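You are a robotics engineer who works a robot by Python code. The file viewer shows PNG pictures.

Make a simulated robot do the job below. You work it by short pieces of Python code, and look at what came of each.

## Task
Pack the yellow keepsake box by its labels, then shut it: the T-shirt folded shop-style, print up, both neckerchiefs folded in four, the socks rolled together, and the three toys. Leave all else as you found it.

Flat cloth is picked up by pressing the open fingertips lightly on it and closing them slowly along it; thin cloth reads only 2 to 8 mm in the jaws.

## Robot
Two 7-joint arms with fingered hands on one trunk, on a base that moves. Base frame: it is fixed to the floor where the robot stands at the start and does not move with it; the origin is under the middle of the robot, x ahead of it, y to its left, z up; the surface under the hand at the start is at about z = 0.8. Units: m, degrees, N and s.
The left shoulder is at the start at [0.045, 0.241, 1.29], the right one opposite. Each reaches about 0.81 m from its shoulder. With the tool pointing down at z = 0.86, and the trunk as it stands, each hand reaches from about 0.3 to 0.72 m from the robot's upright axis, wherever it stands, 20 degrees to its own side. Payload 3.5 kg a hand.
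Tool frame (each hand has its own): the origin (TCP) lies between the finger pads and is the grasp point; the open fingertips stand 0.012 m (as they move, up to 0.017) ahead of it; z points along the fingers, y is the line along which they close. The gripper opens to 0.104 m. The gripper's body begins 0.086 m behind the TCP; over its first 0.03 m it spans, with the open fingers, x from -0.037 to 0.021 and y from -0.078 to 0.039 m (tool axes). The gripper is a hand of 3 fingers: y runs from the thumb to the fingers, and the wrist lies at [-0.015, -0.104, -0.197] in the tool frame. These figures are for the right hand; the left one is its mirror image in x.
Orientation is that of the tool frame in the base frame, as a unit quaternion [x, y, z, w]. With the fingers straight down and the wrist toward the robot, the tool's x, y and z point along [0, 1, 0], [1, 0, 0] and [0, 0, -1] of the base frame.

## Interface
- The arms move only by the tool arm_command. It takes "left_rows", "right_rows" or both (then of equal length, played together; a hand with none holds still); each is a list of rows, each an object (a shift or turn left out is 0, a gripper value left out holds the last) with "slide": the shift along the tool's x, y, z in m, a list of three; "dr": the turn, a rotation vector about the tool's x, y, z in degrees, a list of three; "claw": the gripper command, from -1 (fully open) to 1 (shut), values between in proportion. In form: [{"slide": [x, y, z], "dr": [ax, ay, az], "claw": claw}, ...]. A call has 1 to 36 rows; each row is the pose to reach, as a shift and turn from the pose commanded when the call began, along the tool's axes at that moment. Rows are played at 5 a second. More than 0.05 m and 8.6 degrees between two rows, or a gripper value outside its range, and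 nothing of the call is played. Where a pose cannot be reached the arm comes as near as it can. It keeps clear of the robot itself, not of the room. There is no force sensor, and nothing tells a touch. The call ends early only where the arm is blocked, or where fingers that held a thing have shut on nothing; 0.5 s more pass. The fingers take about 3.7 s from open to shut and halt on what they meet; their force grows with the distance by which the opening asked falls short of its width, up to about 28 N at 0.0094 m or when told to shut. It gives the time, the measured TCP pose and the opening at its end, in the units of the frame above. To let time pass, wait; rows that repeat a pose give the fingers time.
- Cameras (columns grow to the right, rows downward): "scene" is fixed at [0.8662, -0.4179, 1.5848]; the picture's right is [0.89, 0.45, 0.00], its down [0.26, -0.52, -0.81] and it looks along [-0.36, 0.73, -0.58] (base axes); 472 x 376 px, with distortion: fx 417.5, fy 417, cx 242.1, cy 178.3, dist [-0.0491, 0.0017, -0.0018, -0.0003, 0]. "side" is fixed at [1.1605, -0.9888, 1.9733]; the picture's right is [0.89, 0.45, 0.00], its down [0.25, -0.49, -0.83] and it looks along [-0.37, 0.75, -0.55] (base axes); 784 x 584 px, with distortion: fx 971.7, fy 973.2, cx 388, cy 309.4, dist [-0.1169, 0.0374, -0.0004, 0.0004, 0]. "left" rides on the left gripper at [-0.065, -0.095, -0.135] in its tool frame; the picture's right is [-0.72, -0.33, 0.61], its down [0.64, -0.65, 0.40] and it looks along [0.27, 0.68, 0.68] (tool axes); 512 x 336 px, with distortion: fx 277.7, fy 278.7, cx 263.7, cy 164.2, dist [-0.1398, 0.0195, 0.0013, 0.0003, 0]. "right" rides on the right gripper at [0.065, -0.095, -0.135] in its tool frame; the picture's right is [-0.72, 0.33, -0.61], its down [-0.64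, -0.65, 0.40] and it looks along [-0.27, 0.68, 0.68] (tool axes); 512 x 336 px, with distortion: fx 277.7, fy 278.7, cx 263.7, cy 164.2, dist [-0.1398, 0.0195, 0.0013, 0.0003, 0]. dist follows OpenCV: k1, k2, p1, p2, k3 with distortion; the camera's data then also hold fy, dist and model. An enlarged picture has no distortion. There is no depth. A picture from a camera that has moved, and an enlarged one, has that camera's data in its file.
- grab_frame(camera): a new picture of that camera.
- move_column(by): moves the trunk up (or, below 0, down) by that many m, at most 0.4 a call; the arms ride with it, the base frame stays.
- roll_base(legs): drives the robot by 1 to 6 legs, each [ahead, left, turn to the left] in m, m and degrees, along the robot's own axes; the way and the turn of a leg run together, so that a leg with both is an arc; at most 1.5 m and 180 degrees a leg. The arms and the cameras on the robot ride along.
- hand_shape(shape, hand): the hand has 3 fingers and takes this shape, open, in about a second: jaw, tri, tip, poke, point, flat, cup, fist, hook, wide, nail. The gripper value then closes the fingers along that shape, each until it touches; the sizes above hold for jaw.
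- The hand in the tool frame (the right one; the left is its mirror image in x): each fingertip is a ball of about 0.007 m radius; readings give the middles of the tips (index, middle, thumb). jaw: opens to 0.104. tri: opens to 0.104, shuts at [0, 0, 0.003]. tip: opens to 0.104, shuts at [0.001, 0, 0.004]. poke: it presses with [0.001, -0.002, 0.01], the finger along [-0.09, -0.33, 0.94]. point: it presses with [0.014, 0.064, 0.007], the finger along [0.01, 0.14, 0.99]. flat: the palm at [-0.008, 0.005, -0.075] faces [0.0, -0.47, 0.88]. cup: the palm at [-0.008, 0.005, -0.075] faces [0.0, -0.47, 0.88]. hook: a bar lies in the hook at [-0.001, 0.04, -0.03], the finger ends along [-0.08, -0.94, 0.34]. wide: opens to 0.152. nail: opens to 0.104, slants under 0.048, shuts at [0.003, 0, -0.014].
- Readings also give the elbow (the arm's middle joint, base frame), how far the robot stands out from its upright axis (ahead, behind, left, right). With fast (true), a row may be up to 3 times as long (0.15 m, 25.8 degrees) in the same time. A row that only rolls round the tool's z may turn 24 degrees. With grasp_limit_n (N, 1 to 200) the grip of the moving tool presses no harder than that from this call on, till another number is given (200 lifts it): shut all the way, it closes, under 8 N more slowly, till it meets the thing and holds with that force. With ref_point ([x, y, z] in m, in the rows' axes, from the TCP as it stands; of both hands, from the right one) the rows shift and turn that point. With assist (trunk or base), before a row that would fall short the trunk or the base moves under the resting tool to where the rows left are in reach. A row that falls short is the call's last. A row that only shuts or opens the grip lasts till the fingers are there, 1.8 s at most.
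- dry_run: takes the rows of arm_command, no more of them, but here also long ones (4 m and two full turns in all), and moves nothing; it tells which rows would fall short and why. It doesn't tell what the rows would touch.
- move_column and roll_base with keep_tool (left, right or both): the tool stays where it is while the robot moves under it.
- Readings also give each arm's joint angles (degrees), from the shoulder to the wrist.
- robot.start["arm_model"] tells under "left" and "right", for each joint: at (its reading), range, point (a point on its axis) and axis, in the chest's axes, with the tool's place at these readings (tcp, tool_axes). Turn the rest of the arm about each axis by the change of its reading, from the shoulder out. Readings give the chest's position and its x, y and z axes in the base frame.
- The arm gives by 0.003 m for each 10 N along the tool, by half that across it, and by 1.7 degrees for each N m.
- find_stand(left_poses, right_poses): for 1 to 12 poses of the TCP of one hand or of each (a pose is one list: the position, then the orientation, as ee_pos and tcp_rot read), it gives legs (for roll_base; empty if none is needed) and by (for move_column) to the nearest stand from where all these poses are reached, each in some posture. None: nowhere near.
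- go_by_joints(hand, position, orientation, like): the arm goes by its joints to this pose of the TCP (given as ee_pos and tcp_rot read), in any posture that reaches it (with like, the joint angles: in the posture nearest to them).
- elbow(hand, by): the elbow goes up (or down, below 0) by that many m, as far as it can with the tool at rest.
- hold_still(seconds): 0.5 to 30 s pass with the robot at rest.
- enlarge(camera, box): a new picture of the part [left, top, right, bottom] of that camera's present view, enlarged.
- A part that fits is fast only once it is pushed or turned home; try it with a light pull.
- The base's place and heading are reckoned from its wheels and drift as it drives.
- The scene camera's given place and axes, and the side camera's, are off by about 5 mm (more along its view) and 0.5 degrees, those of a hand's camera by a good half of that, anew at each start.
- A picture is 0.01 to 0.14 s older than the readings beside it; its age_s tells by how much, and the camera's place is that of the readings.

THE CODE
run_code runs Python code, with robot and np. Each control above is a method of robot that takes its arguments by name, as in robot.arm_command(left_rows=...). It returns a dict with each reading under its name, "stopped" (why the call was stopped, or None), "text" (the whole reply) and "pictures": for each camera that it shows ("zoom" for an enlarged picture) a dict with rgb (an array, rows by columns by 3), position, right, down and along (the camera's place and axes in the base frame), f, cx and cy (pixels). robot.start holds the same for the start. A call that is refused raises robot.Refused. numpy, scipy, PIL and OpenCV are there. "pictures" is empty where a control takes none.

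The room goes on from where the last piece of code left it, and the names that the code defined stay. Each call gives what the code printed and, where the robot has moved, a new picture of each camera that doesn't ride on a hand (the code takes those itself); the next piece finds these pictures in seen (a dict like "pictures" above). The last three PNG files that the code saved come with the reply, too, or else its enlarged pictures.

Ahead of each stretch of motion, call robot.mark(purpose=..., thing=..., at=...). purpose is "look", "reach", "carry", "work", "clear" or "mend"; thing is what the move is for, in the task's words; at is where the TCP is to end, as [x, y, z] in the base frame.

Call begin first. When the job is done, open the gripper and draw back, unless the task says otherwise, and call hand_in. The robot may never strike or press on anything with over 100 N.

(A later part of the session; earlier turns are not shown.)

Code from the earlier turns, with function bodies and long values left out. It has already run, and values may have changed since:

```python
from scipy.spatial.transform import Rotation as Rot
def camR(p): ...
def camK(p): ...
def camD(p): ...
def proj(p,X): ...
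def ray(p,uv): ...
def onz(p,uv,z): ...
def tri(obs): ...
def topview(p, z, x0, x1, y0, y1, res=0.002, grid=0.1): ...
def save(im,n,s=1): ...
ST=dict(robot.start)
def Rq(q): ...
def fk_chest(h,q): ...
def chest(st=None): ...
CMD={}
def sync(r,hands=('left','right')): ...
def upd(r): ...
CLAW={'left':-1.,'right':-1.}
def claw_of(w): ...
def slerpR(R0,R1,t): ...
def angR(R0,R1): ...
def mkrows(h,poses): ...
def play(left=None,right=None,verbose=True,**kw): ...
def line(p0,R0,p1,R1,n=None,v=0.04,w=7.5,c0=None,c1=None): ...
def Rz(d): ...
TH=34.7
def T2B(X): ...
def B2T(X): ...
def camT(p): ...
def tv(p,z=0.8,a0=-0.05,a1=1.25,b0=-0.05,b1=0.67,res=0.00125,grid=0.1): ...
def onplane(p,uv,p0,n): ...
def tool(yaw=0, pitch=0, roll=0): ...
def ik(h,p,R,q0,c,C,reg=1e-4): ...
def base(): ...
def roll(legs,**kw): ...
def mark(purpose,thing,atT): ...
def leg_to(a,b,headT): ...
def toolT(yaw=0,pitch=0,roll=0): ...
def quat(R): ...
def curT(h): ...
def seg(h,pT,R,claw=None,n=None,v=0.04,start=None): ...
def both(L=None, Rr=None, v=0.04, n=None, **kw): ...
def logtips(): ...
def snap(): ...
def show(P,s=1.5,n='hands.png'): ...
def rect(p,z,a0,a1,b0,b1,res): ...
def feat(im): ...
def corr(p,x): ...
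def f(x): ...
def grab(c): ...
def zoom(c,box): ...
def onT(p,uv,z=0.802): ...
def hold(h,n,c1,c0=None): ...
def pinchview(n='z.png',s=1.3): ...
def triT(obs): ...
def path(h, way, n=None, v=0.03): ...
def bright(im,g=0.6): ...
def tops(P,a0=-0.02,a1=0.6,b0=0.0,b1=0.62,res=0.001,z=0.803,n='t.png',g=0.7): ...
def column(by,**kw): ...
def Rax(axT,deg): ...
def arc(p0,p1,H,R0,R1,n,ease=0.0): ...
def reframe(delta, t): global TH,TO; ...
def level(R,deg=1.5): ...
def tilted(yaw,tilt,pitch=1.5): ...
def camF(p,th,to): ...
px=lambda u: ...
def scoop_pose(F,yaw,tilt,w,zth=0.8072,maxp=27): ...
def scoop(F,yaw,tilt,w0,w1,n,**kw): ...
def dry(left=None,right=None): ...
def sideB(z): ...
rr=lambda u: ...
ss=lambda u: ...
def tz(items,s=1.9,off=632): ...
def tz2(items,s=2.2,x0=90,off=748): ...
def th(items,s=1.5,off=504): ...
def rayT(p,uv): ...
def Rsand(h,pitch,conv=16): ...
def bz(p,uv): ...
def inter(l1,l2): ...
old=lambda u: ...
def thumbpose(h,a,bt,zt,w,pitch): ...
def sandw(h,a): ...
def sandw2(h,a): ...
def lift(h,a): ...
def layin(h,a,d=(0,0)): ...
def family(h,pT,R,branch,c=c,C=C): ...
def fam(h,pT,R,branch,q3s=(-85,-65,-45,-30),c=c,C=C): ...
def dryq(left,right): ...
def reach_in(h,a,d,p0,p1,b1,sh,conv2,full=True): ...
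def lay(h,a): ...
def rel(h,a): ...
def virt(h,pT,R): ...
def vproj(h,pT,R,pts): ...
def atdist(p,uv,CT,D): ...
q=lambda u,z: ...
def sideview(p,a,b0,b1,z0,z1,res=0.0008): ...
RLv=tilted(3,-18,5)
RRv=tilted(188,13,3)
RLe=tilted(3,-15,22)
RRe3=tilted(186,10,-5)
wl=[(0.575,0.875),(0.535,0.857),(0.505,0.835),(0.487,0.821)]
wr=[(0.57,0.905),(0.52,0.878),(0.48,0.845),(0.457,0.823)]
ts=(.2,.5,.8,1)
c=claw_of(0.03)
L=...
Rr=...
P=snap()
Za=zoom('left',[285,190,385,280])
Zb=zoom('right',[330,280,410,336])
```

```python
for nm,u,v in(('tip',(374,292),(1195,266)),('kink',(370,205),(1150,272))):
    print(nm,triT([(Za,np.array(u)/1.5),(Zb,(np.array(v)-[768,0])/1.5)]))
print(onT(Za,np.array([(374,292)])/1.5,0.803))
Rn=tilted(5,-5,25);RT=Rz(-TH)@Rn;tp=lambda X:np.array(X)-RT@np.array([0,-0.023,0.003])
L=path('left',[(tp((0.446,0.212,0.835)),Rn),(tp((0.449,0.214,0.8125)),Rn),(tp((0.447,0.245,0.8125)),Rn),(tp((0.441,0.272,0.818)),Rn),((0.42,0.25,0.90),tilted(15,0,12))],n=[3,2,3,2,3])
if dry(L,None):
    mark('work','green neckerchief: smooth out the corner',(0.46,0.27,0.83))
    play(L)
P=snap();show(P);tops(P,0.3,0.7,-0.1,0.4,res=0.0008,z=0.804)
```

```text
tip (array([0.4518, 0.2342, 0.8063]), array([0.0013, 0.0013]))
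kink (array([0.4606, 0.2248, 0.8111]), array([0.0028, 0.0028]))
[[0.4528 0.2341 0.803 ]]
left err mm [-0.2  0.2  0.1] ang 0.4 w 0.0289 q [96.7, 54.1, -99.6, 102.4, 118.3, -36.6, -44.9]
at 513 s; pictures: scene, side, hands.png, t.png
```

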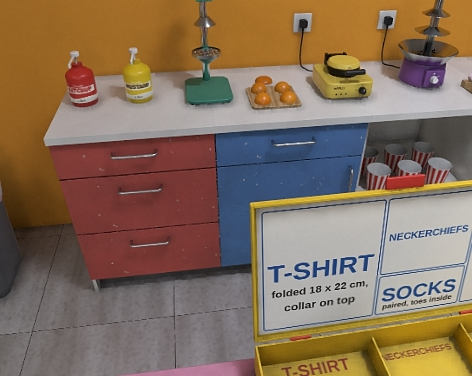

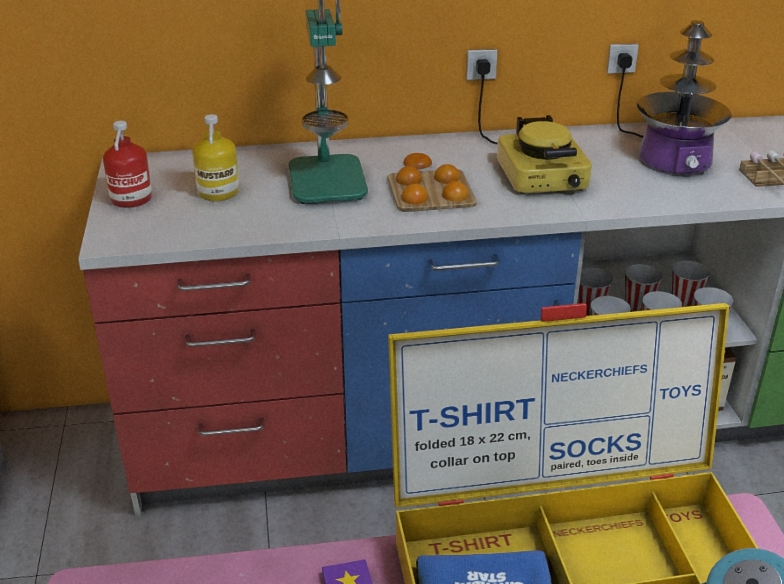

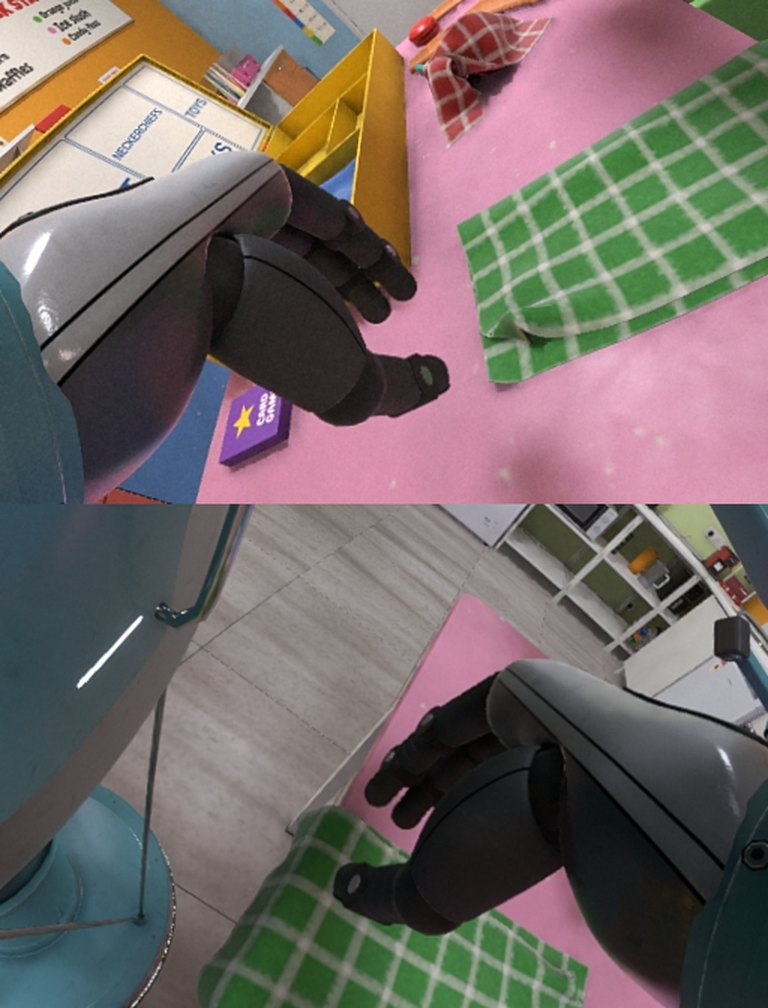

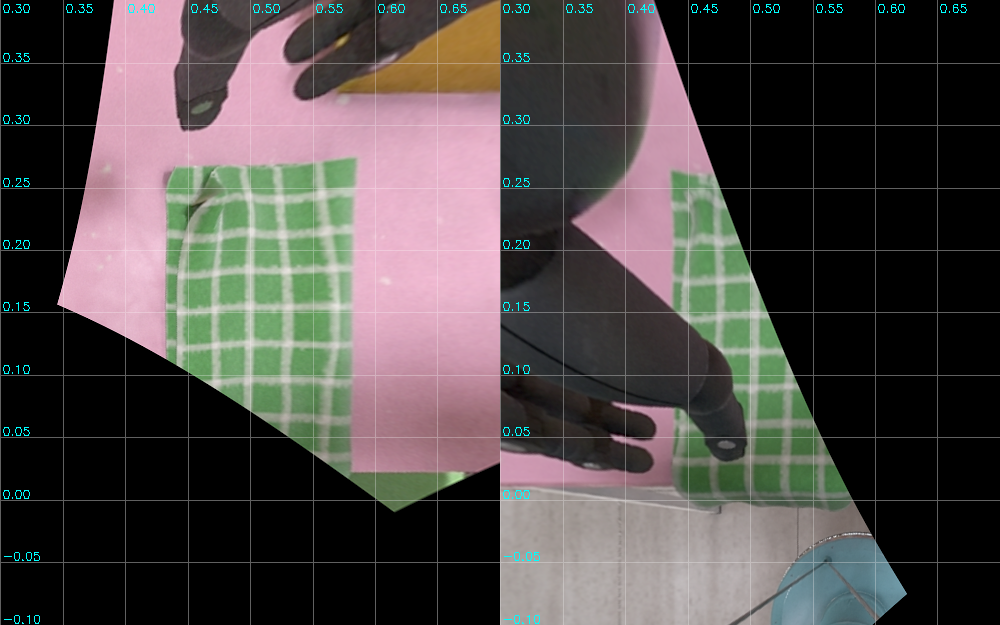

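```python
mark('reach','green neckerchief, overhanging end',(0.458,0.008,0.81))
roll([leg_to(0.508,-0.45,90)])
print(curT('left'),curT('right'))
CV=24
def thumbpose(h,a,bt,zt,w,pitch,conv=16):
    R=Rsand(h,pitch,conv);RT=Rz(-TH)@R
    return (np.array([a,bt,zt])-RT@np.array([0,-(w/2+0.008),0.003]),R,claw_of(w))
def pre(h,a):
    s=1 if h=='left' else -1
    return thumbpose(h,a-s*0.025,-0.05,0.745,0.07,85,CV)
def scoop2(h,a,pit=88):
    return [thumbpose(h,a,0.028,0.747,0.07,pit,CV),thumbpose(h,a,0.026,0.757,0.062,pit,CV),thumbpose(h,a,0.016,0.762,0.056,pit,CV),thumbpose(h,a,0.007,0.77,0.048,pit,CV),thumbpose(h,a,0.007,0.79,0.024,pit-3,CV),thumbpose(h,a,0.007,0.796,0.004,pit-6,CV)]
def fold2(h,a,bend=0.232):
    return [((a,b,z),Rsand(h,p,CV)) for b,z,p in((0.015,0.83,72),(0.045,0.855,55),(0.10,0.875,33),(0.16,0.87,14),(bend-0.022,0.842,0),(bend,0.823,-8))]
AL,AR=0.457,0.557
pl,pr=pre('left',AL),pre('right',AR)
L=path('left',[((0.39,-0.03,0.89),slerpR(CMD['left'][1],pl[1],.5)),pl],n=[8,8])
Rr=path('right',[((0.57,-0.10,0.88),slerpR(CMD['right'][1],pr[1],.5)),pr],n=[8,8])
print(angR(CMD['left'][1],pl[1]),angR(CMD['right'][1],pr[1]))
print(dryq(L,Rr))
```

```text
stopped None base T [ 0.5095 -0.4498] head T 90.2
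[0.37   0.0603 0.9004] [ 0.4519 -0.1699  0.9005]
87.52394600996693 109.20764432977883
['right hand would fall short: row 5, 6, 7, 8 (row 5: joint 4 at its end (1 is at the shoulder); short by 0.016 m and 6.0 degrees; another posture of the arm reaches the last pose; with assist the robot looks for a place from which the rows are in reach)']
at 515 s; pictures: scene, side
```

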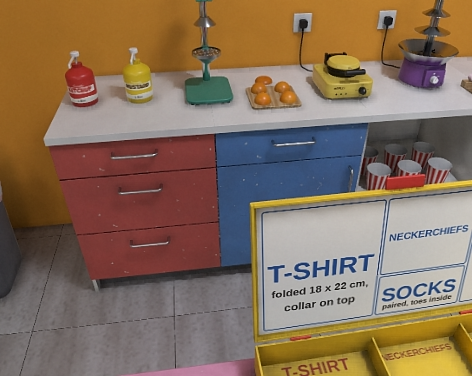

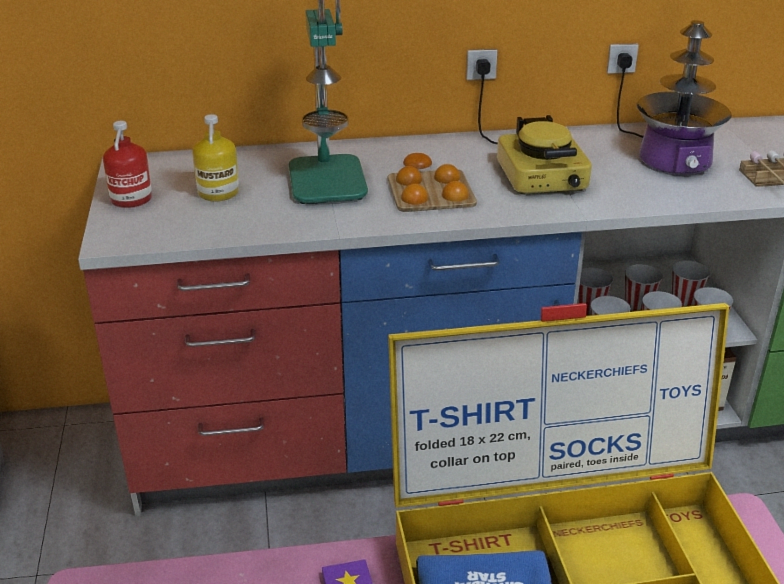

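```python
Rr=path('right',[((0.53,-0.075,0.86),slerpR(CMD['right'][1],pr[1],.3)),pr],n=[5,11])
print(dryq(L,Rr))
def chain(h,first,way,n):
    keep=(CMD[h],CLAW[h]);CMD[h]=(first[-1][0],first[-1][1]);CLAW[h]=first[-1][2] if first[-1][2] is not None else CLAW[h]
    t=path(h,way,n=n);CMD[h],CLAW[h]=keep;return t
Lf=L[1::2]+chain('left',L,scoop2('left',AL)+fold2('left',AL),[2,1,1,1,1,1,2,3,3,3,2,2])
Rf=Rr[1::2]+chain('right',Rr,scoop2('right',AR)+fold2('right',AR),[2,1,1,1,1,1,2,3,3,3,2,2])
print(len(Lf),dryq(Lf,Rf))
```

```text
['every row is in reach']
30 ['every row is in reach']
at 515 s; pictures: scene, side
```

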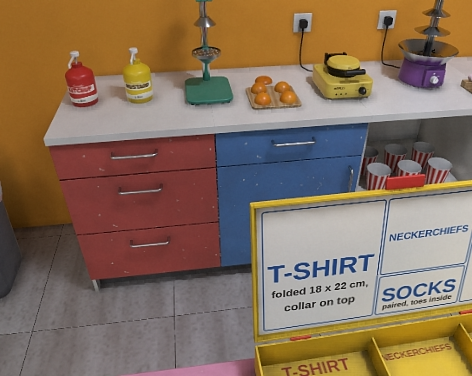

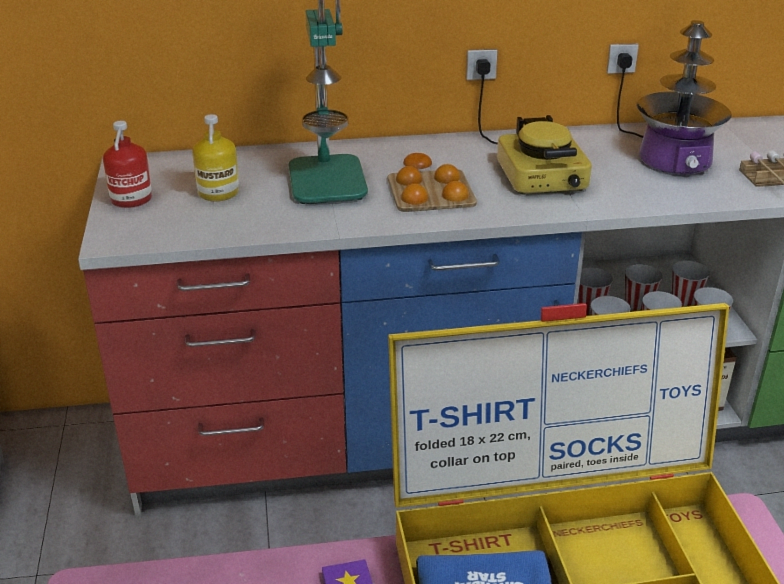

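```python
play(L,Rr)
P=snap();show(P)
print(B2T(P['left']['position']),B2T(P['right']['position']))
```

```text
left err mm [ 0.3 -0.1 -0.5] ang 0.2 w 0.0688 q [-8.8, 10.4, -26.4, 83.4, 5.3, 60.6, -2.5]
right err mm [ 0.2 -0.2  0. ] ang 0.1 w 0.0696 q [-12.9, -2.0, -11.6, 83.3, -15.7, 61.8, 11.1]
[ 0.4376 -0.2056  0.7058] [ 0.5787 -0.2088  0.7059]
at 519 s; pictures: scene, side, hands.png
```

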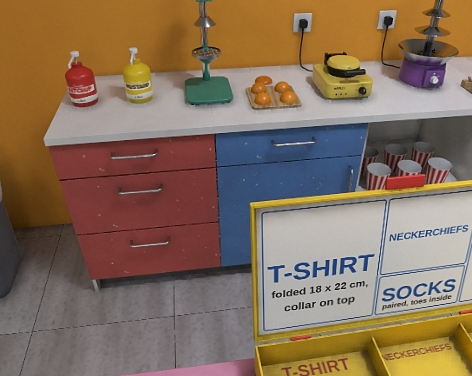

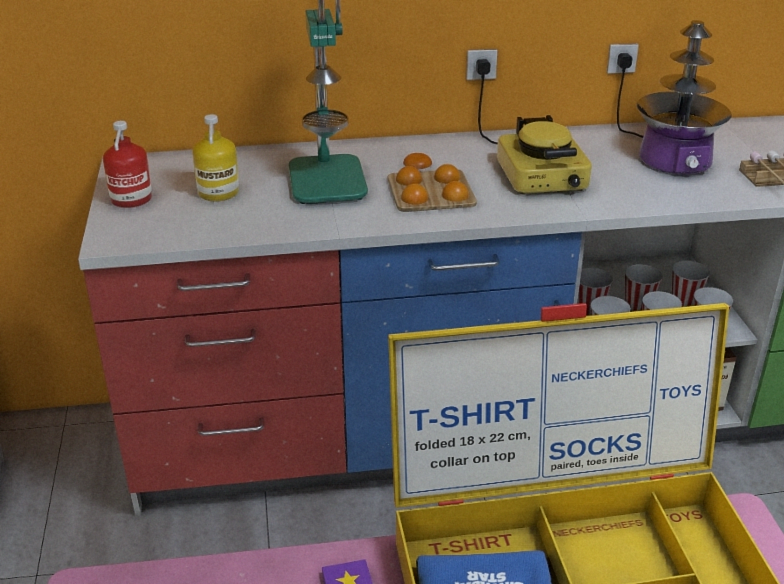

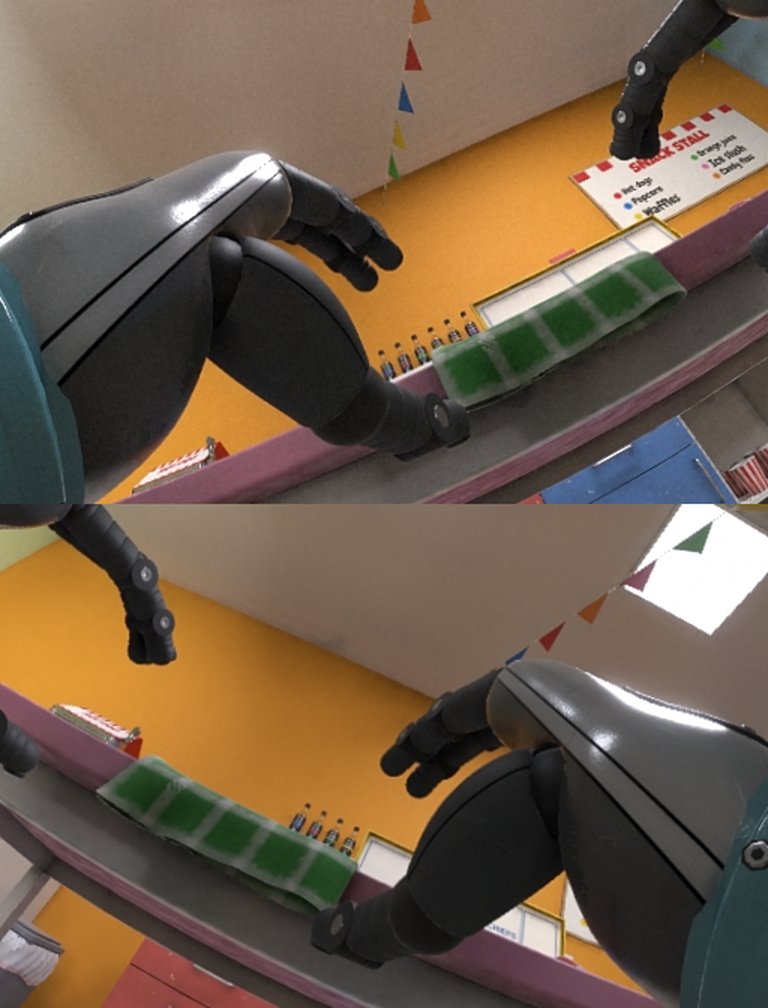

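```python
th([('Lc',(450,403),(97,793)),('line1',(507,390),(147,825)),('line2',(558,368),(193,853)),('line4',(652,310),(293,900)),('Ltop',(433,352),(140,757)),('Rtop',(652,252),(357,862))])
for c,us in(('left',[(300,430),(700,228)]),('right',[(30,703-504),(385,880-504)])):
    for u in us:
        l=bz(P[c],np.array(u)/1.5);print(c,'edge b',round(l[0][0]+(0.797-l[0][1])/l[1][1],4))
```

```text
Lc [0.436 0.005 0.765] [0.0023 0.0023]
line1 [0.466 0.017 0.764] [0.0001 0.0001]
line2 [0.496 0.02  0.763] [0.0003 0.0003]
line4 [0.557 0.015 0.764] [0.0003 0.0003]
Ltop [0.44  0.007 0.795] [0.0016 0.0016]
Rtop [0.579 0.01  0.794] [0.002 0.002]
left edge b 0.0309
left edge b 0.0251
right edge b 0.0284
right edge b 0.0172
at 519 s; pictures: none, as the robot has not moved
```

```python
Za=zoom('left',[270,140,512,300]);Zb=zoom('right',[0,120,270,300])
save(bright(np.vstack([Za['rgb'],Zb['rgb']]),0.5),'z.png',2.0)
```

```text
at 519 s; pictures: z.png
```

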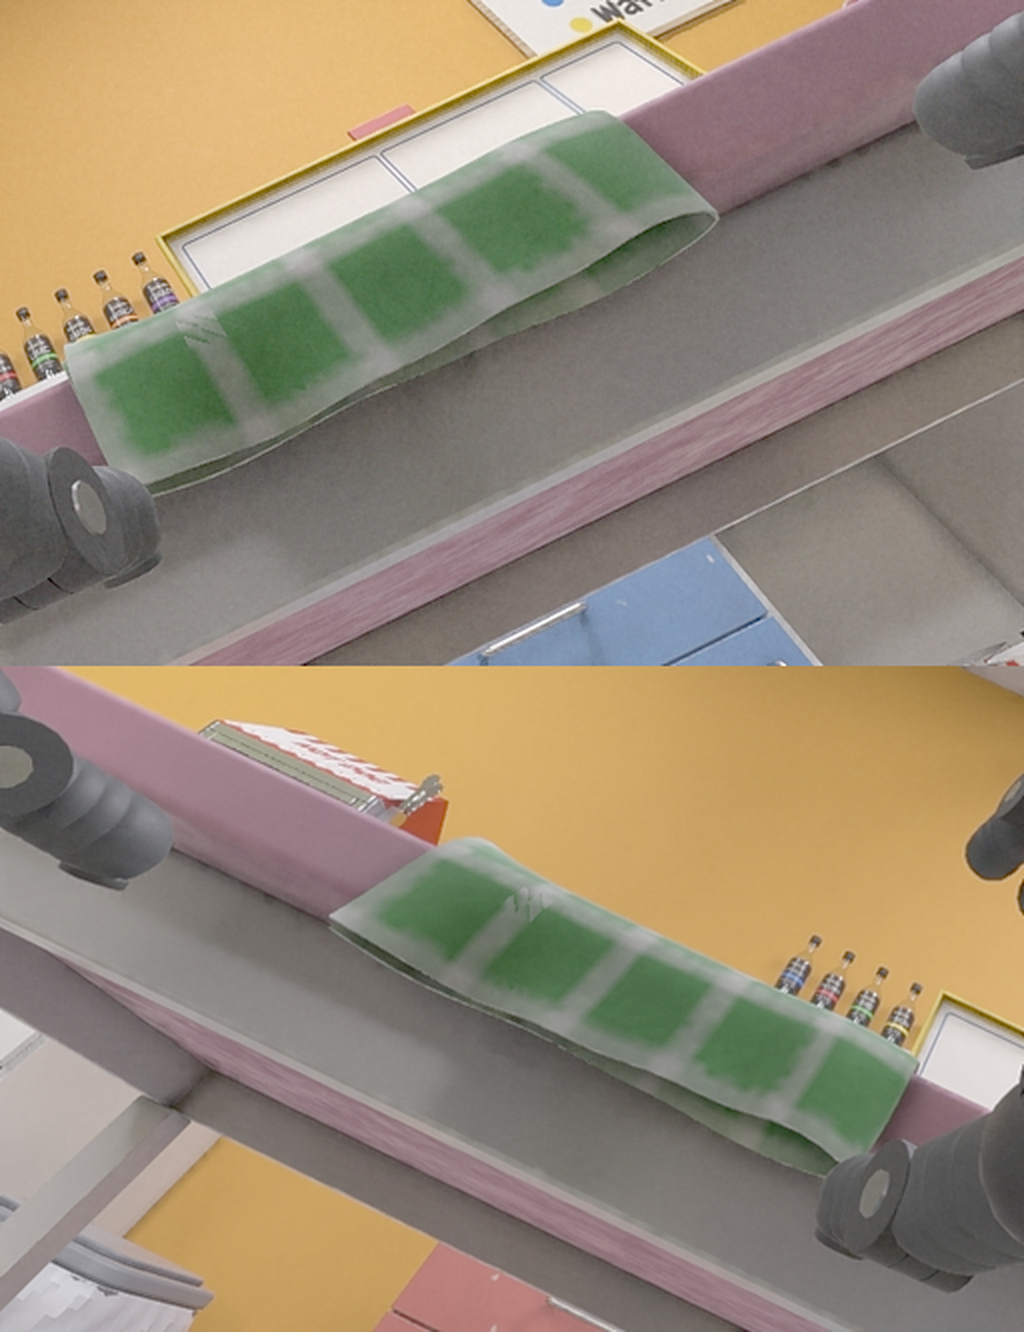

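```python
for p,us in((Za,[(760,55),(30,395)]),(Zb,[(150,712-666),(960,1098-666)])):
    for u in us:
        l=bz(p,np.array(u)/2);print('top edge b',round(l[0][0]+(0.797-l[0][1])/l[1][1],4))
for p,us in((Za,[(800,178)]),(Zb,[(250,885-666)])):
    for u in us:
        l=bz(p,np.array(u)/2);print('apron b',round(l[0][0]+(0.7714-l[0][1])/l[1][1],4))
for nm,u,v in(('l1 top',(258,450),(447,987)),('l2',(392,378),(560,1040)),('l3',(497,315),(680,1090)),('l4',(612,250),(778,1120)),('l4 low',(628,282),(775,1158))):
    print(nm,triT([(Za,np.array(u)/2),(Zb,(np.array(v)-[0,666])/2)]))
```

```text
top edge b 0.0282
top edge b 0.0232
top edge b 0.0237
top edge b 0.0239
apron b 0.0471
apron b 0.0429
l1 top (array([0.4667, 0.0119, 0.7611]), array([0.0007, 0.0007]))
l2 (array([0.4985, 0.0098, 0.7614]), array([0.0002, 0.0002]))
l3 (array([0.5283, 0.018 , 0.7654]), array([0.0001, 0.0001]))
l4 (array([0.5546, 0.0106, 0.7662]), array([0.0008, 0.0008]))
l4 low (array([0.5574, 0.0205, 0.7609]), array([0.0003, 0.0003]))
at 519 s; pictures: none, as the robot has not moved
```

```python
def scoop2(h,a,pit=90,e=0.023):
    return [thumbpose(h,a,e+0.009,0.744,0.07,pit,CV),thumbpose(h,a,e+0.008,0.757,0.062,pit,CV),thumbpose(h,a,e-0.002,0.762,0.056,pit,CV),thumbpose(h,a,e-0.0115,0.77,0.048,pit,CV),thumbpose(h,a,e-0.0115,0.79,0.024,pit-3,CV),thumbpose(h,a,e-0.0115,0.797,0.004,pit-6,CV)]
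AL,AR=0.458,0.557
L=path('left',scoop2('left',AL),n=[5,2,2,2,4,4]);Rr=path('right',scoop2('right',AR),n=[5,2,2,2,4,4])
if dry(L,Rr): play(L[:11],Rr[:11])
Za=zoom('left',[170,150,400,320]);Zb=zoom('right',[112,150,342,320])
save(bright(np.vstack([Za['rgb'],Zb['rgb']]),0.45),'z.png',1.5)
```

```text
left err mm [-0.3  0.  -0.2] ang 0.4 w 0.0481 q [2.6, 5.3, -27.2, 73.5, 4.0, 62.5, -2.6]
right err mm [ 0.1 -0.  -0.3] ang 0.4 w 0.0477 q [0.6, 0.6, -20.7, 73.4, -5.1, 62.5, 2.3]
at 522 s; pictures: scene, side, z.png
```

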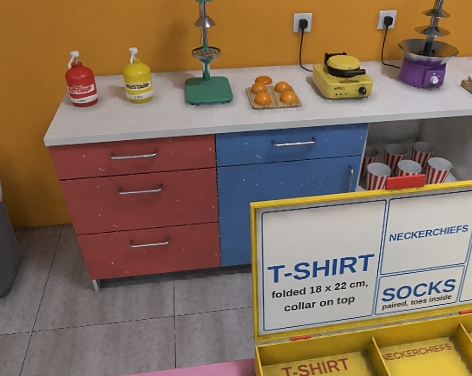

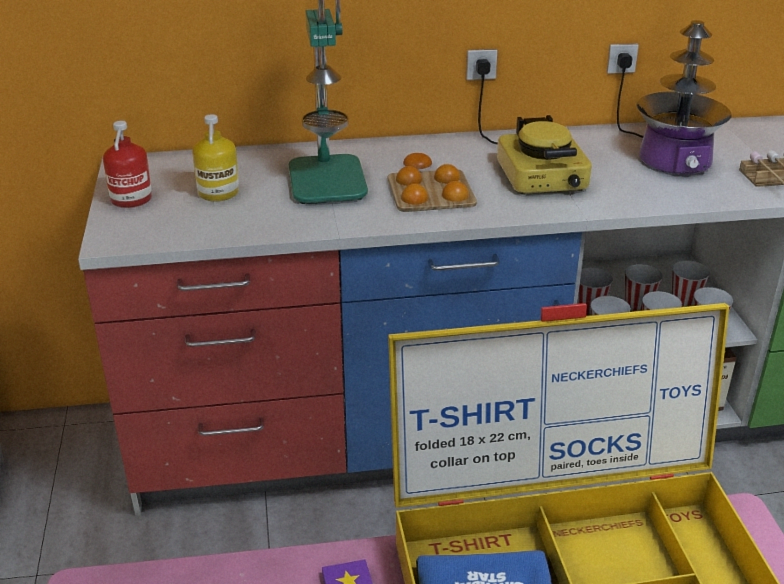

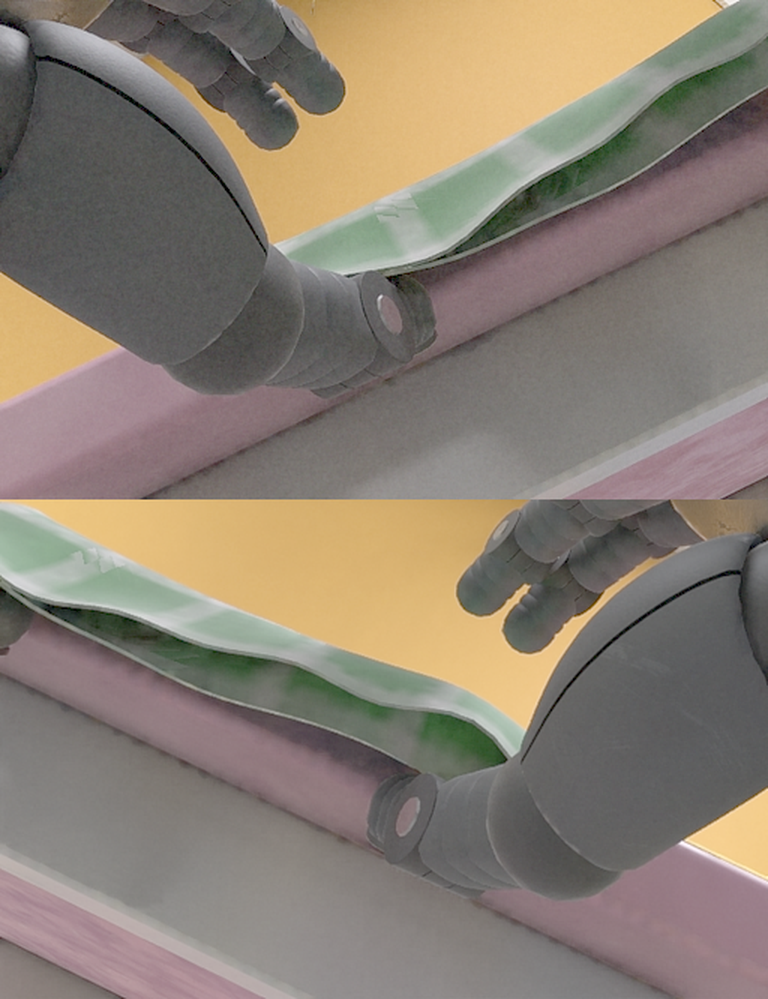

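```python
L2=L[11:]+[(L[-1][0],L[-1][1],1.0)]*2;R2=Rr[11:]+[(Rr[-1][0],Rr[-1][1],1.0)]*2
play(L2,R2,grasp_limit_n=10);logtips()
Za=zoom('left',[170,130,400,300]);Zb=zoom('right',[112,130,342,300])
save(bright(np.vstack([Za['rgb'],Zb['rgb']]),0.45),'z.png',1.5)
print(curT('left'),curT('right'))
```

```text
left err mm [ 0.3  0.3 -0. ] ang 0.3 w 0.0 q [-0.8, 6.3, -26.7, 81.8, 5.3, 52.8, -2.3]
right err mm [0.3 0.1 0.3] ang 0.1 w 0.0059 q [-3.2, 1.2, -20.6, 82.2, -4.3, 52.2, 3.4]
left 1.0 0.0 [[-0.006, 0.0053, 0.0051], [0.0112, 0.0055, 0.0046], [0.0003, -0.0089, 0.0038]]
right 1.0 0.0059 [[0.0054, 0.0057, 0.0021], [-0.011, 0.0072, 0.0034], [0.001, -0.0071, 0.0024]]
[0.4568 0.0098 0.8072] [0.5582 0.0098 0.8072]
at 525 s; pictures: scene, side, z.png
```

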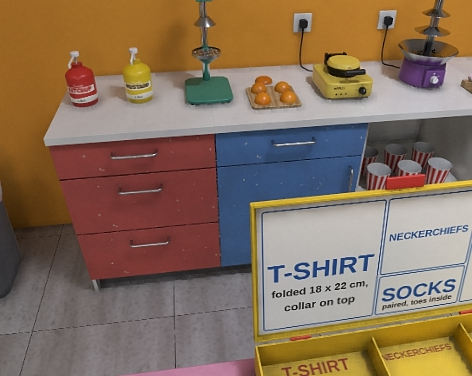

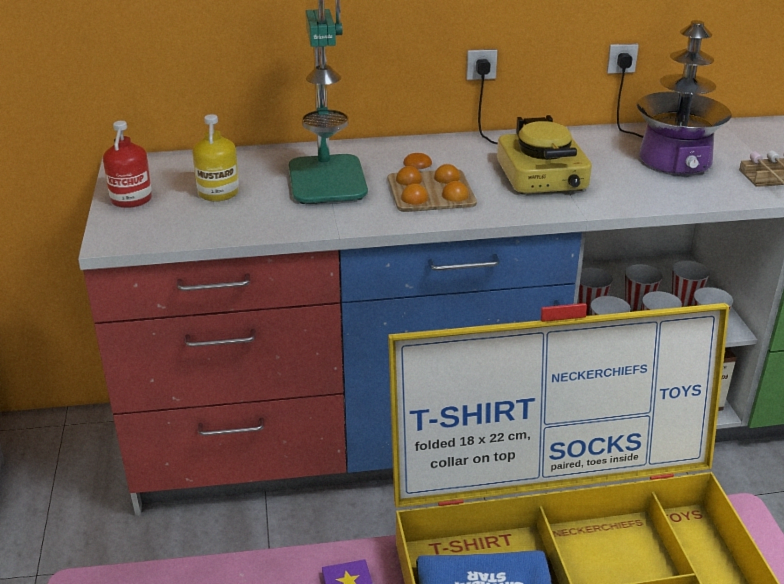

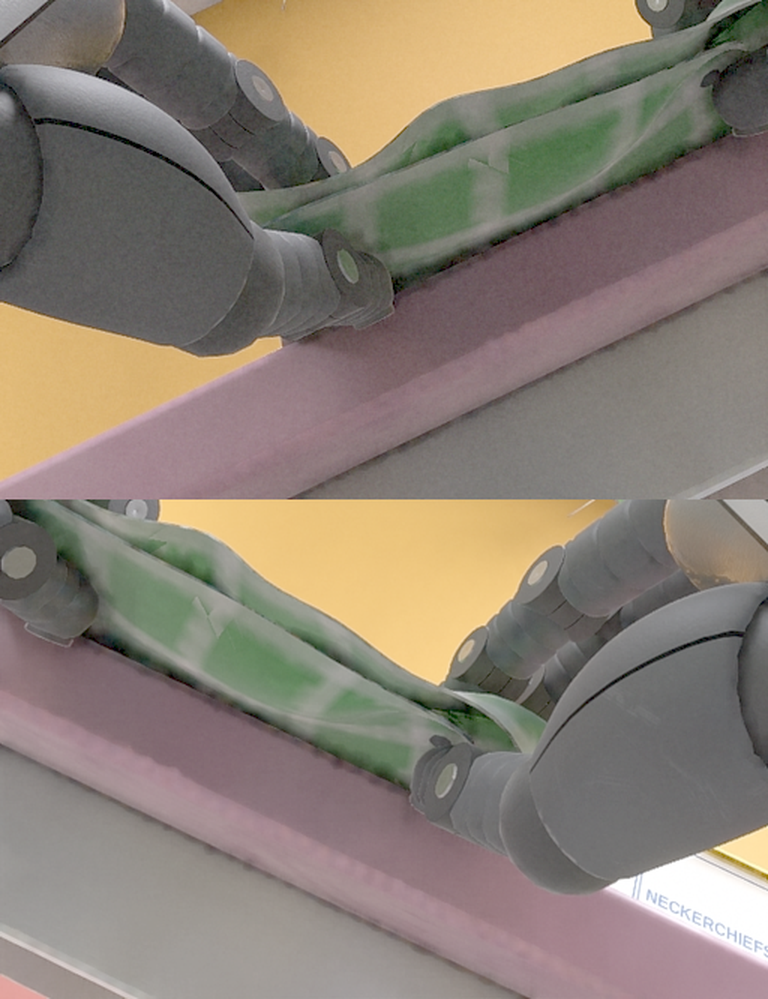

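```python
AL,AR=0.4568,0.5582
wl,wr=fold2('left',AL),fold2('right',AR);nn=[3,3,4,4,3,3]
L=path('left',wl,n=nn);Rr=path('right',wr,n=nn)
print(dryq(L,Rr))
mark('work','green neckerchief: fold in four',(0.457,0.232,0.823))
play(L[:6],Rr[:6]);logtips()
P=snap();show(P)
```

```text
['every row is in reach']
left err mm [-0.1 -0.7  0.1] ang 0.1 w 0.0 q [-6.2, 0.9, -19.1, 115.5, 11.5, -5.6, -2.4]
right err mm [-0.1 -0.5 -0.2] ang 0.3 w 0.0056 q [-6.1, 0.6, -20.0, 115.3, -0.2, -5.3, 8.7]
left 1.0 0.0 [[-0.006, 0.0053, 0.0051], [0.01, 0.0035, 0.0039], [0.0001, -0.008, 0.0039]]
right 1.0 0.0056 [[0.0054, 0.0057, 0.0021], [-0.0108, 0.0054, 0.0024], [0.0005, -0.0073, 0.0012]]
at 527 s; pictures: scene, side, hands.png
```

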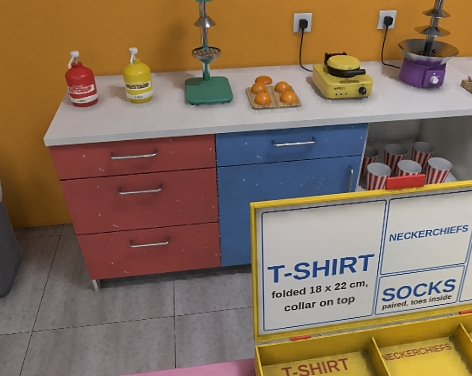

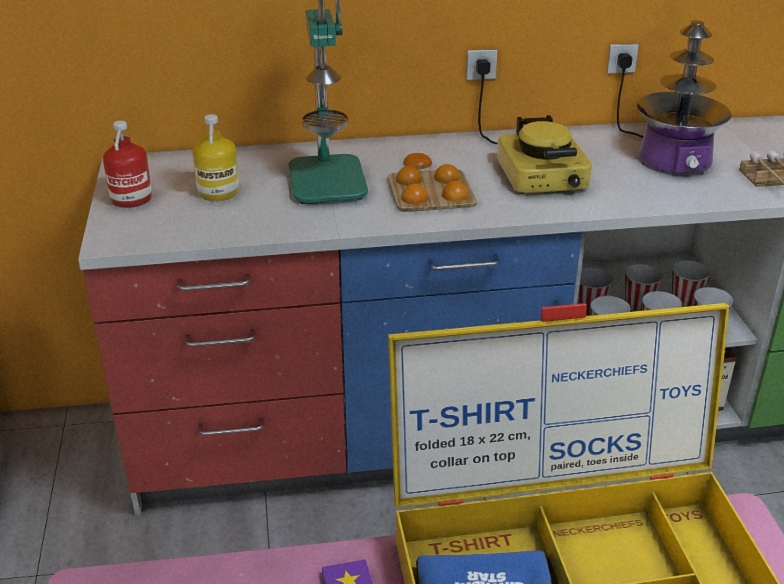

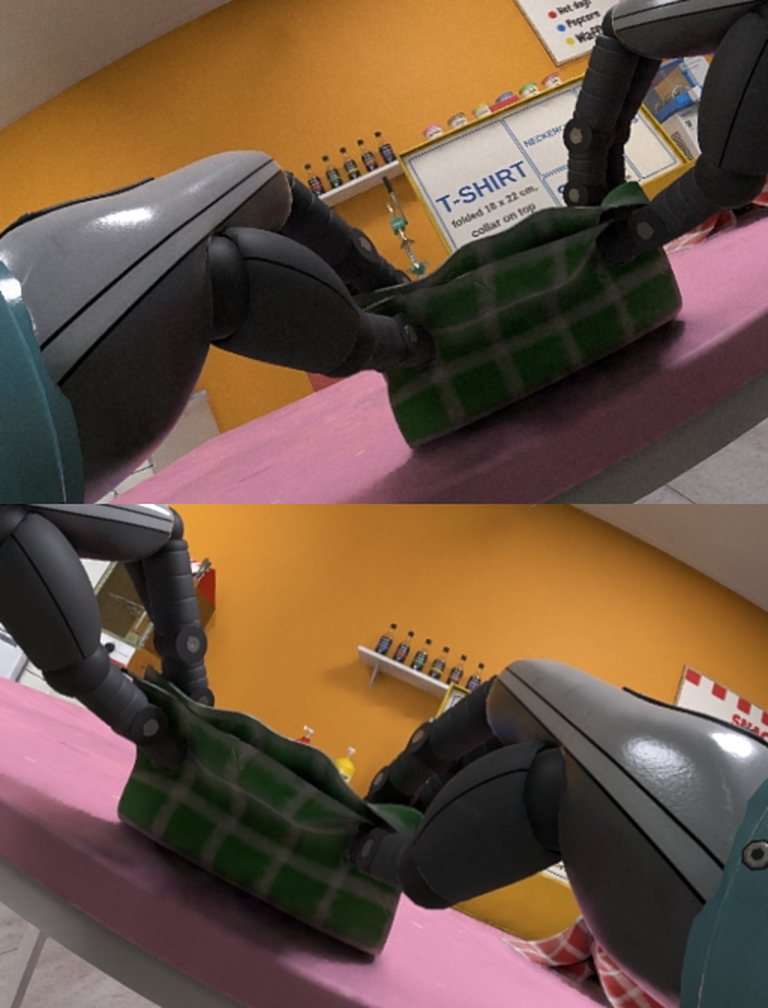

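```python
if dry(L[6:],Rr[6:]): play(L[6:17],Rr[6:17])
P=snap();show(P);tops(P,0.38,0.65,0.05,0.33,res=0.0005,z=0.803)
```

```text
left err mm [0.1 0.3 0.3] ang 0.1 w 0.0 q [54.5, 8.2, -32.0, 74.6, 28.2, -66.1, 37.6]
right err mm [-0.1 -0.7  0.2] ang 0.3 w 0.0056 q [55.1, 9.3, -34.4, 75.0, 29.1, -65.4, 39.9]
at 530 s; pictures: scene, side, hands.png, t.png
```

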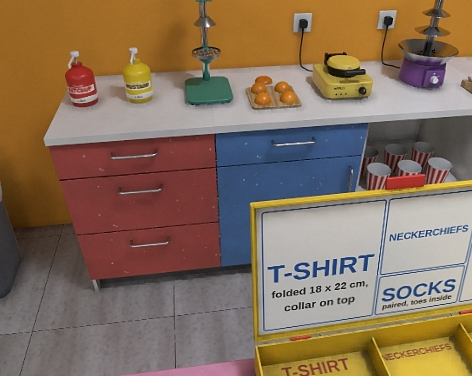

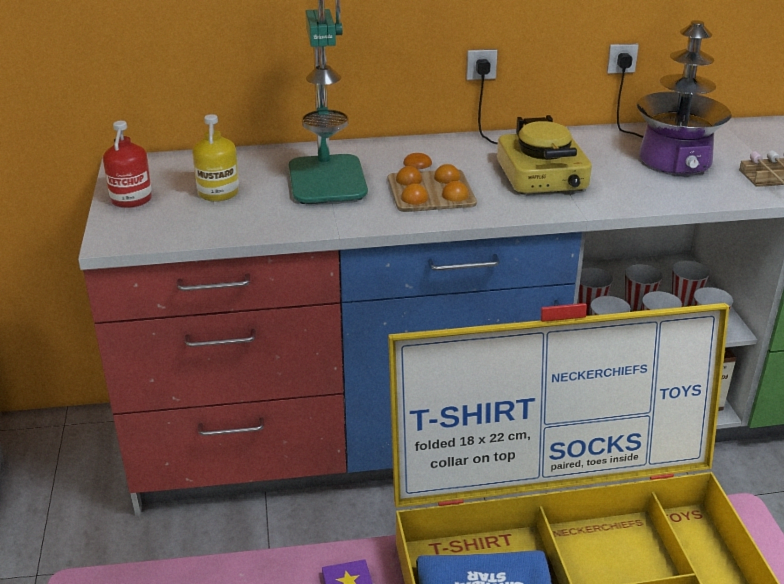

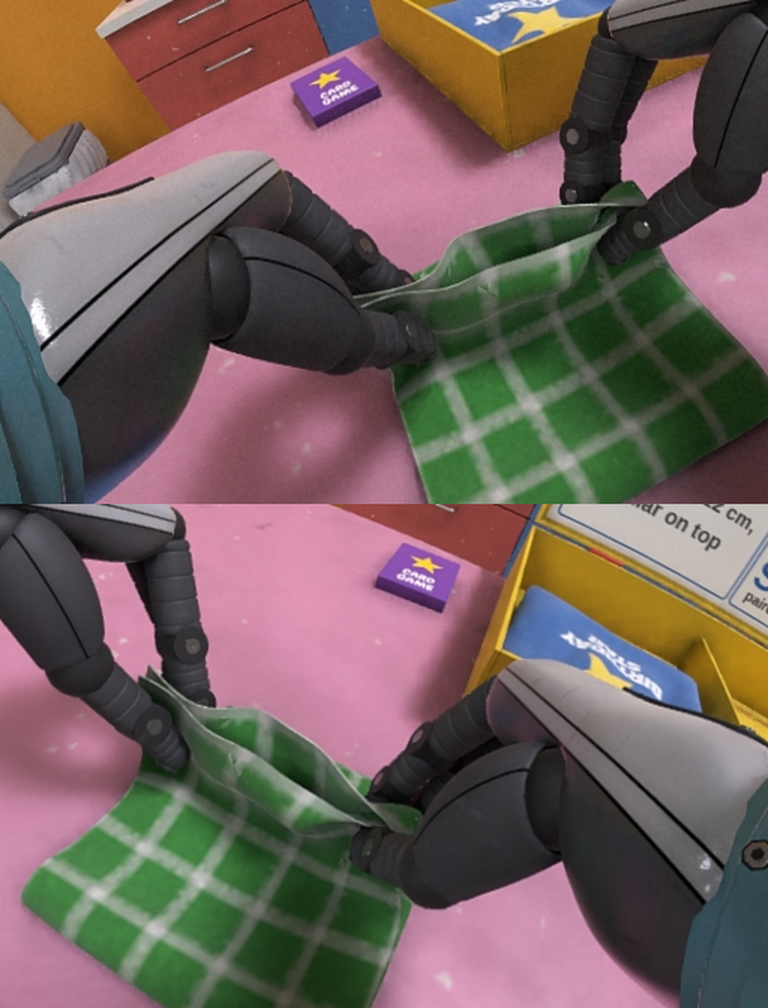

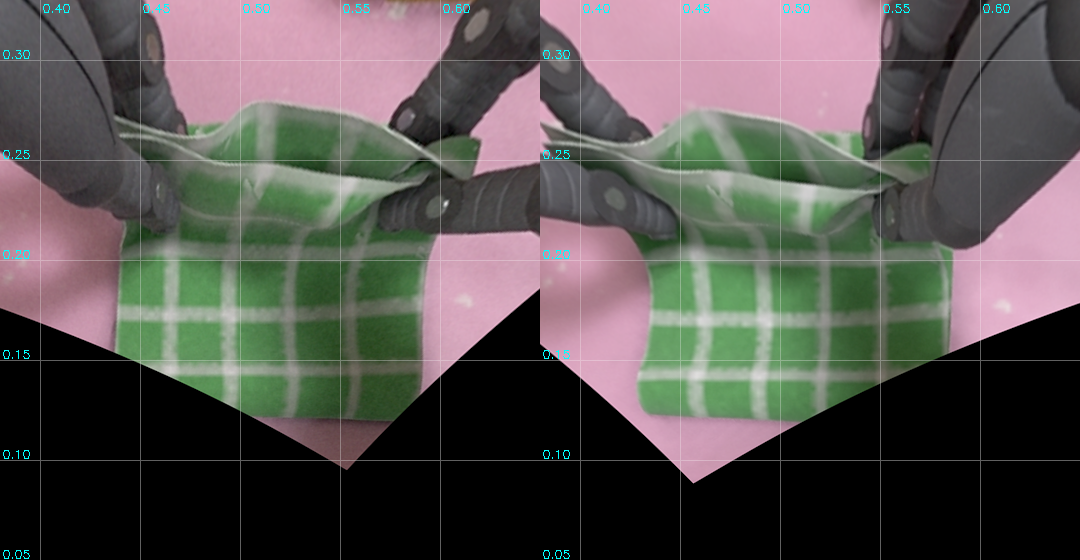

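```python
c=claw_of(0.028)
def fin(h,a):
    R=Rsand(h,-8,CV)
    t=path(h,[((a,0.231,0.823),R)],n=[3]);t+=[(t[-1][0],R,c)]*2
    s=1 if h=='left' else -1
    t+=chain(h,t,[((a,0.25,0.835),R,c),((a-s*0.005,0.262,0.87),R,c)],[2,2]);return t
L=fin('left',AL-0.002);Rr=fin('right',AR-0.002)
if dry(L,Rr): play(L,Rr)
P=snap();show(P);tops(P,0.38,0.65,0.05,0.33,res=0.0005,z=0.805)
```

```text
left err mm [-0.1 -0.4 -0.3] ang 0.3 w 0.0278 q [72.4, 1.2, -29.2, 43.8, 36.0, -65.8, 27.4]
right err mm [-0.  -0.8 -0.4] ang 0.3 w 0.027 q [72.9, 1.2, -31.8, 43.6, 37.1, -65.2, 29.2]
at 533 s; pictures: scene, side, hands.png, t.png
```

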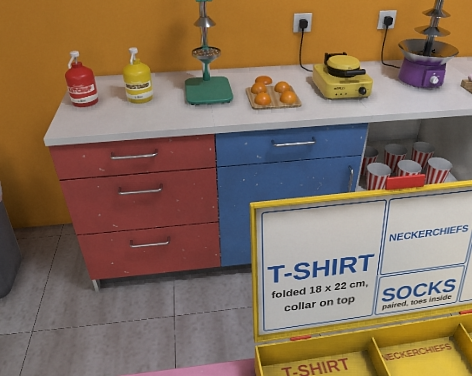

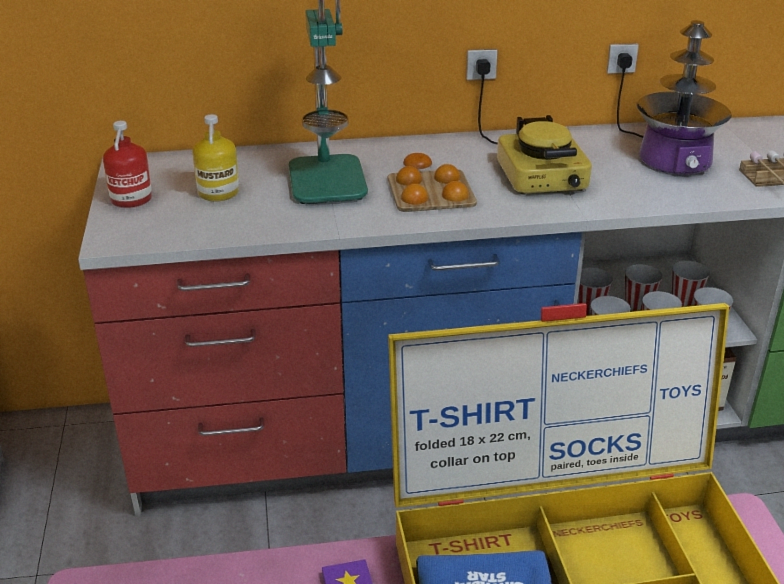

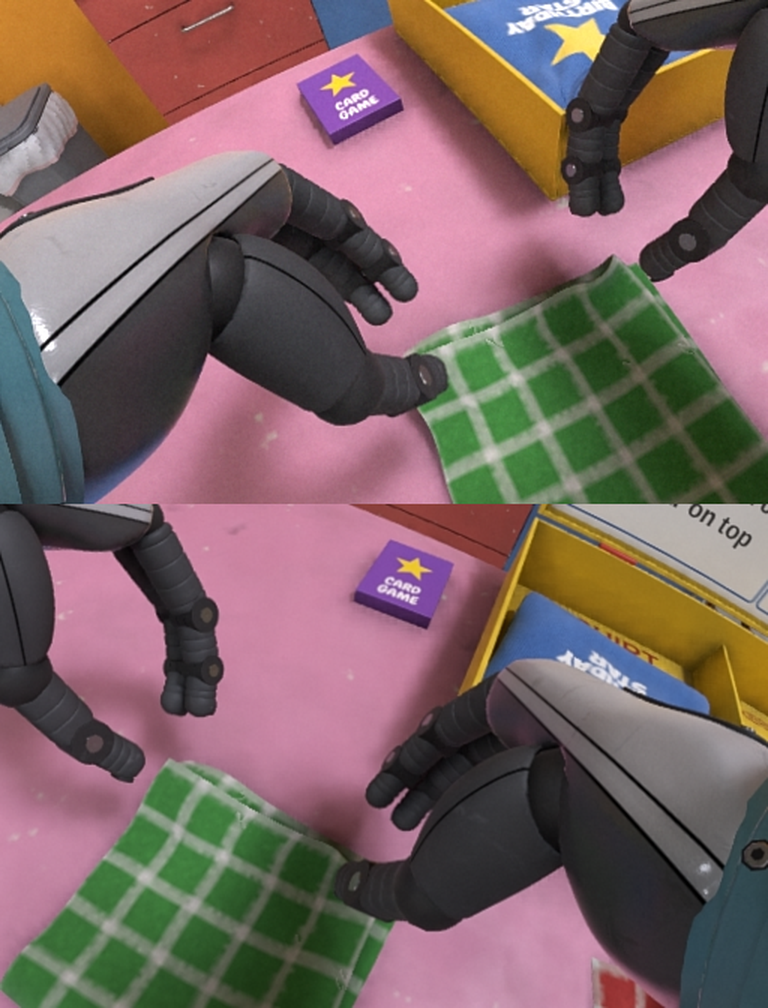

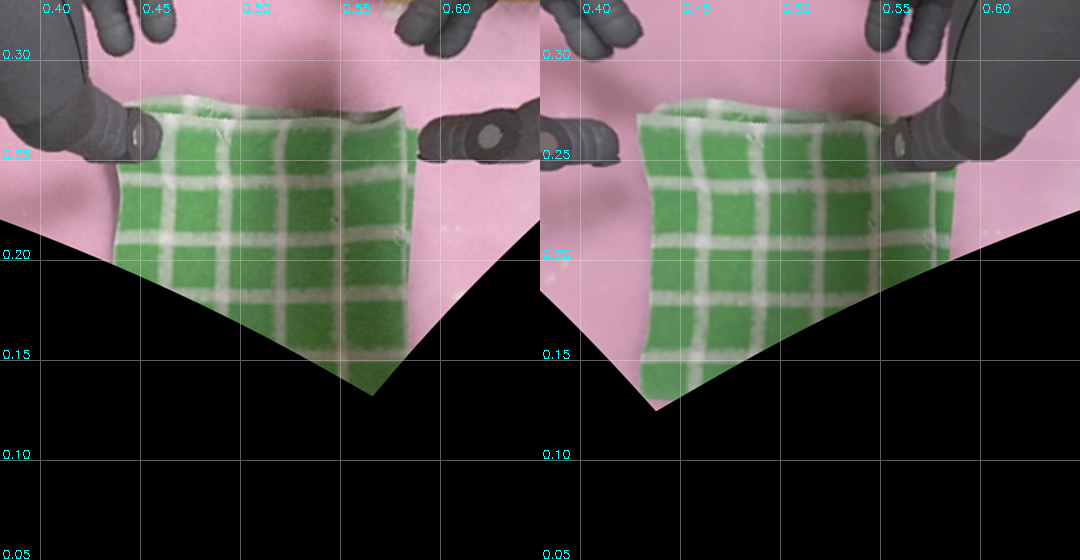

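```python
def Rk(h,pitch,conv=12,yw=15):
    s=1 if h=='left' else -1
    return toolT(90-s*yw,pitch,0)@Rot.from_euler('y',-s*conv,degrees=True).as_matrix()
def emul(tr,stand):
    # poses as they would have to be now to match those from the stand (a,b,headT)
    b,hd=base();Rd=Rz(hd-(stand[2]+TH));s=T2B((stand[0],stand[1],0))
    return [(b+Rd@(t[0]-s),Rd@t[1],t[2] if len(t)>2 else None) for t in tr]
def reachable(h,pT,R,stand,chest_ahead,chest_z):
    s=1 if h=='left' else -1;hd=np.radians(stand[2])
    sh=np.array([stand[0]+(chest_ahead+0.02)*np.cos(hd)-s*0.2405*np.sin(hd),stand[1]+(chest_ahead+0.02)*np.sin(hd)+s*0.2405*np.cos(hd),chest_z])
    w=np.array(pT)+Rz(-TH)@R@np.array([s*0.015,-0.104,-0.197]);return np.linalg.norm(w-sh)
for h in('left','right'): print('now',reachable(h,curT(h),CMD[h][1],(0.5095,-0.4498,90.2),0.064,1.15),ST[h+'_joint angles'][3])
for st in((0.73,-0.215,90),(0.73,-0.215,82),(0.73,-0.215,76)):
    for ca,cz in((0.064,1.15),(0.088,1.08)):
        print(st,cz,[round(reachable(h,(a,0.59,0.83),Rk(h,p),st,ca,cz),3) for p in(20,30) for h,a in(('left',0.84),('right',0.93))])
```

```text
now 0.5645030634047473 43.8
now 0.5640646480683053 43.6
(0.73, -0.215, 90) 1.15 [np.float64(0.656), np.float64(0.607), np.float64(0.644), np.float64(0.597)]
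(0.73, -0.215, 90) 1.08 [np.float64(0.619), np.float64(0.567), np.float64(0.604), np.float64(0.554)]
(0.73, -0.215, 82) 1.15 [np.float64(0.622), np.float64(0.639), np.float64(0.611), np.float64(0.629)]
(0.73, -0.215, 82) 1.08 [np.float64(0.583), np.float64(0.6), np.float64(0.568), np.float64(0.586)]
(0.73, -0.215, 76) 1.15 [np.float64(0.597), np.float64(0.665), np.float64(0.586), np.float64(0.653)]
(0.73, -0.215, 76) 1.08 [np.float64(0.557), np.float64(0.626), np.float64(0.542), np.float64(0.611)]
at 533 s; pictures: none, as the robot has not moved
```

```python
c=claw_of(0.04);RL,RR=Rk('left',2,10),Rk('right',2,10)
AL,AR=0.461,0.555
L=path('left',[((AL-0.003,0.17,0.875),RL,c),((AL,0.138,0.845),RL,c)],n=[4,2]);Rr=path('right',[((AR+0.003,0.17,0.875),RR,c),((AR,0.138,0.845),RR,c)],n=[4,2])
if dry(L,Rr):
    mark('reach','folded green neckerchief',(AL,0.138,0.812))
    play(L,Rr)
P=snap();show(P);tops(P,0.38,0.65,0.05,0.33,res=0.0005,z=0.807)
```

```text
left err mm [-0.3 -0.5 -0.6] ang 0.2 w 0.0396 q [51.2, 15.0, -41.4, 93.9, 27.6, -76.1, 32.5]
right err mm [ 0.2  0.  -0.2] ang 0.2 w 0.0389 q [51.0, 14.5, -41.1, 94.0, 26.6, -76.6, 33.3]
at 535 s; pictures: scene, side, hands.png, t.png
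```

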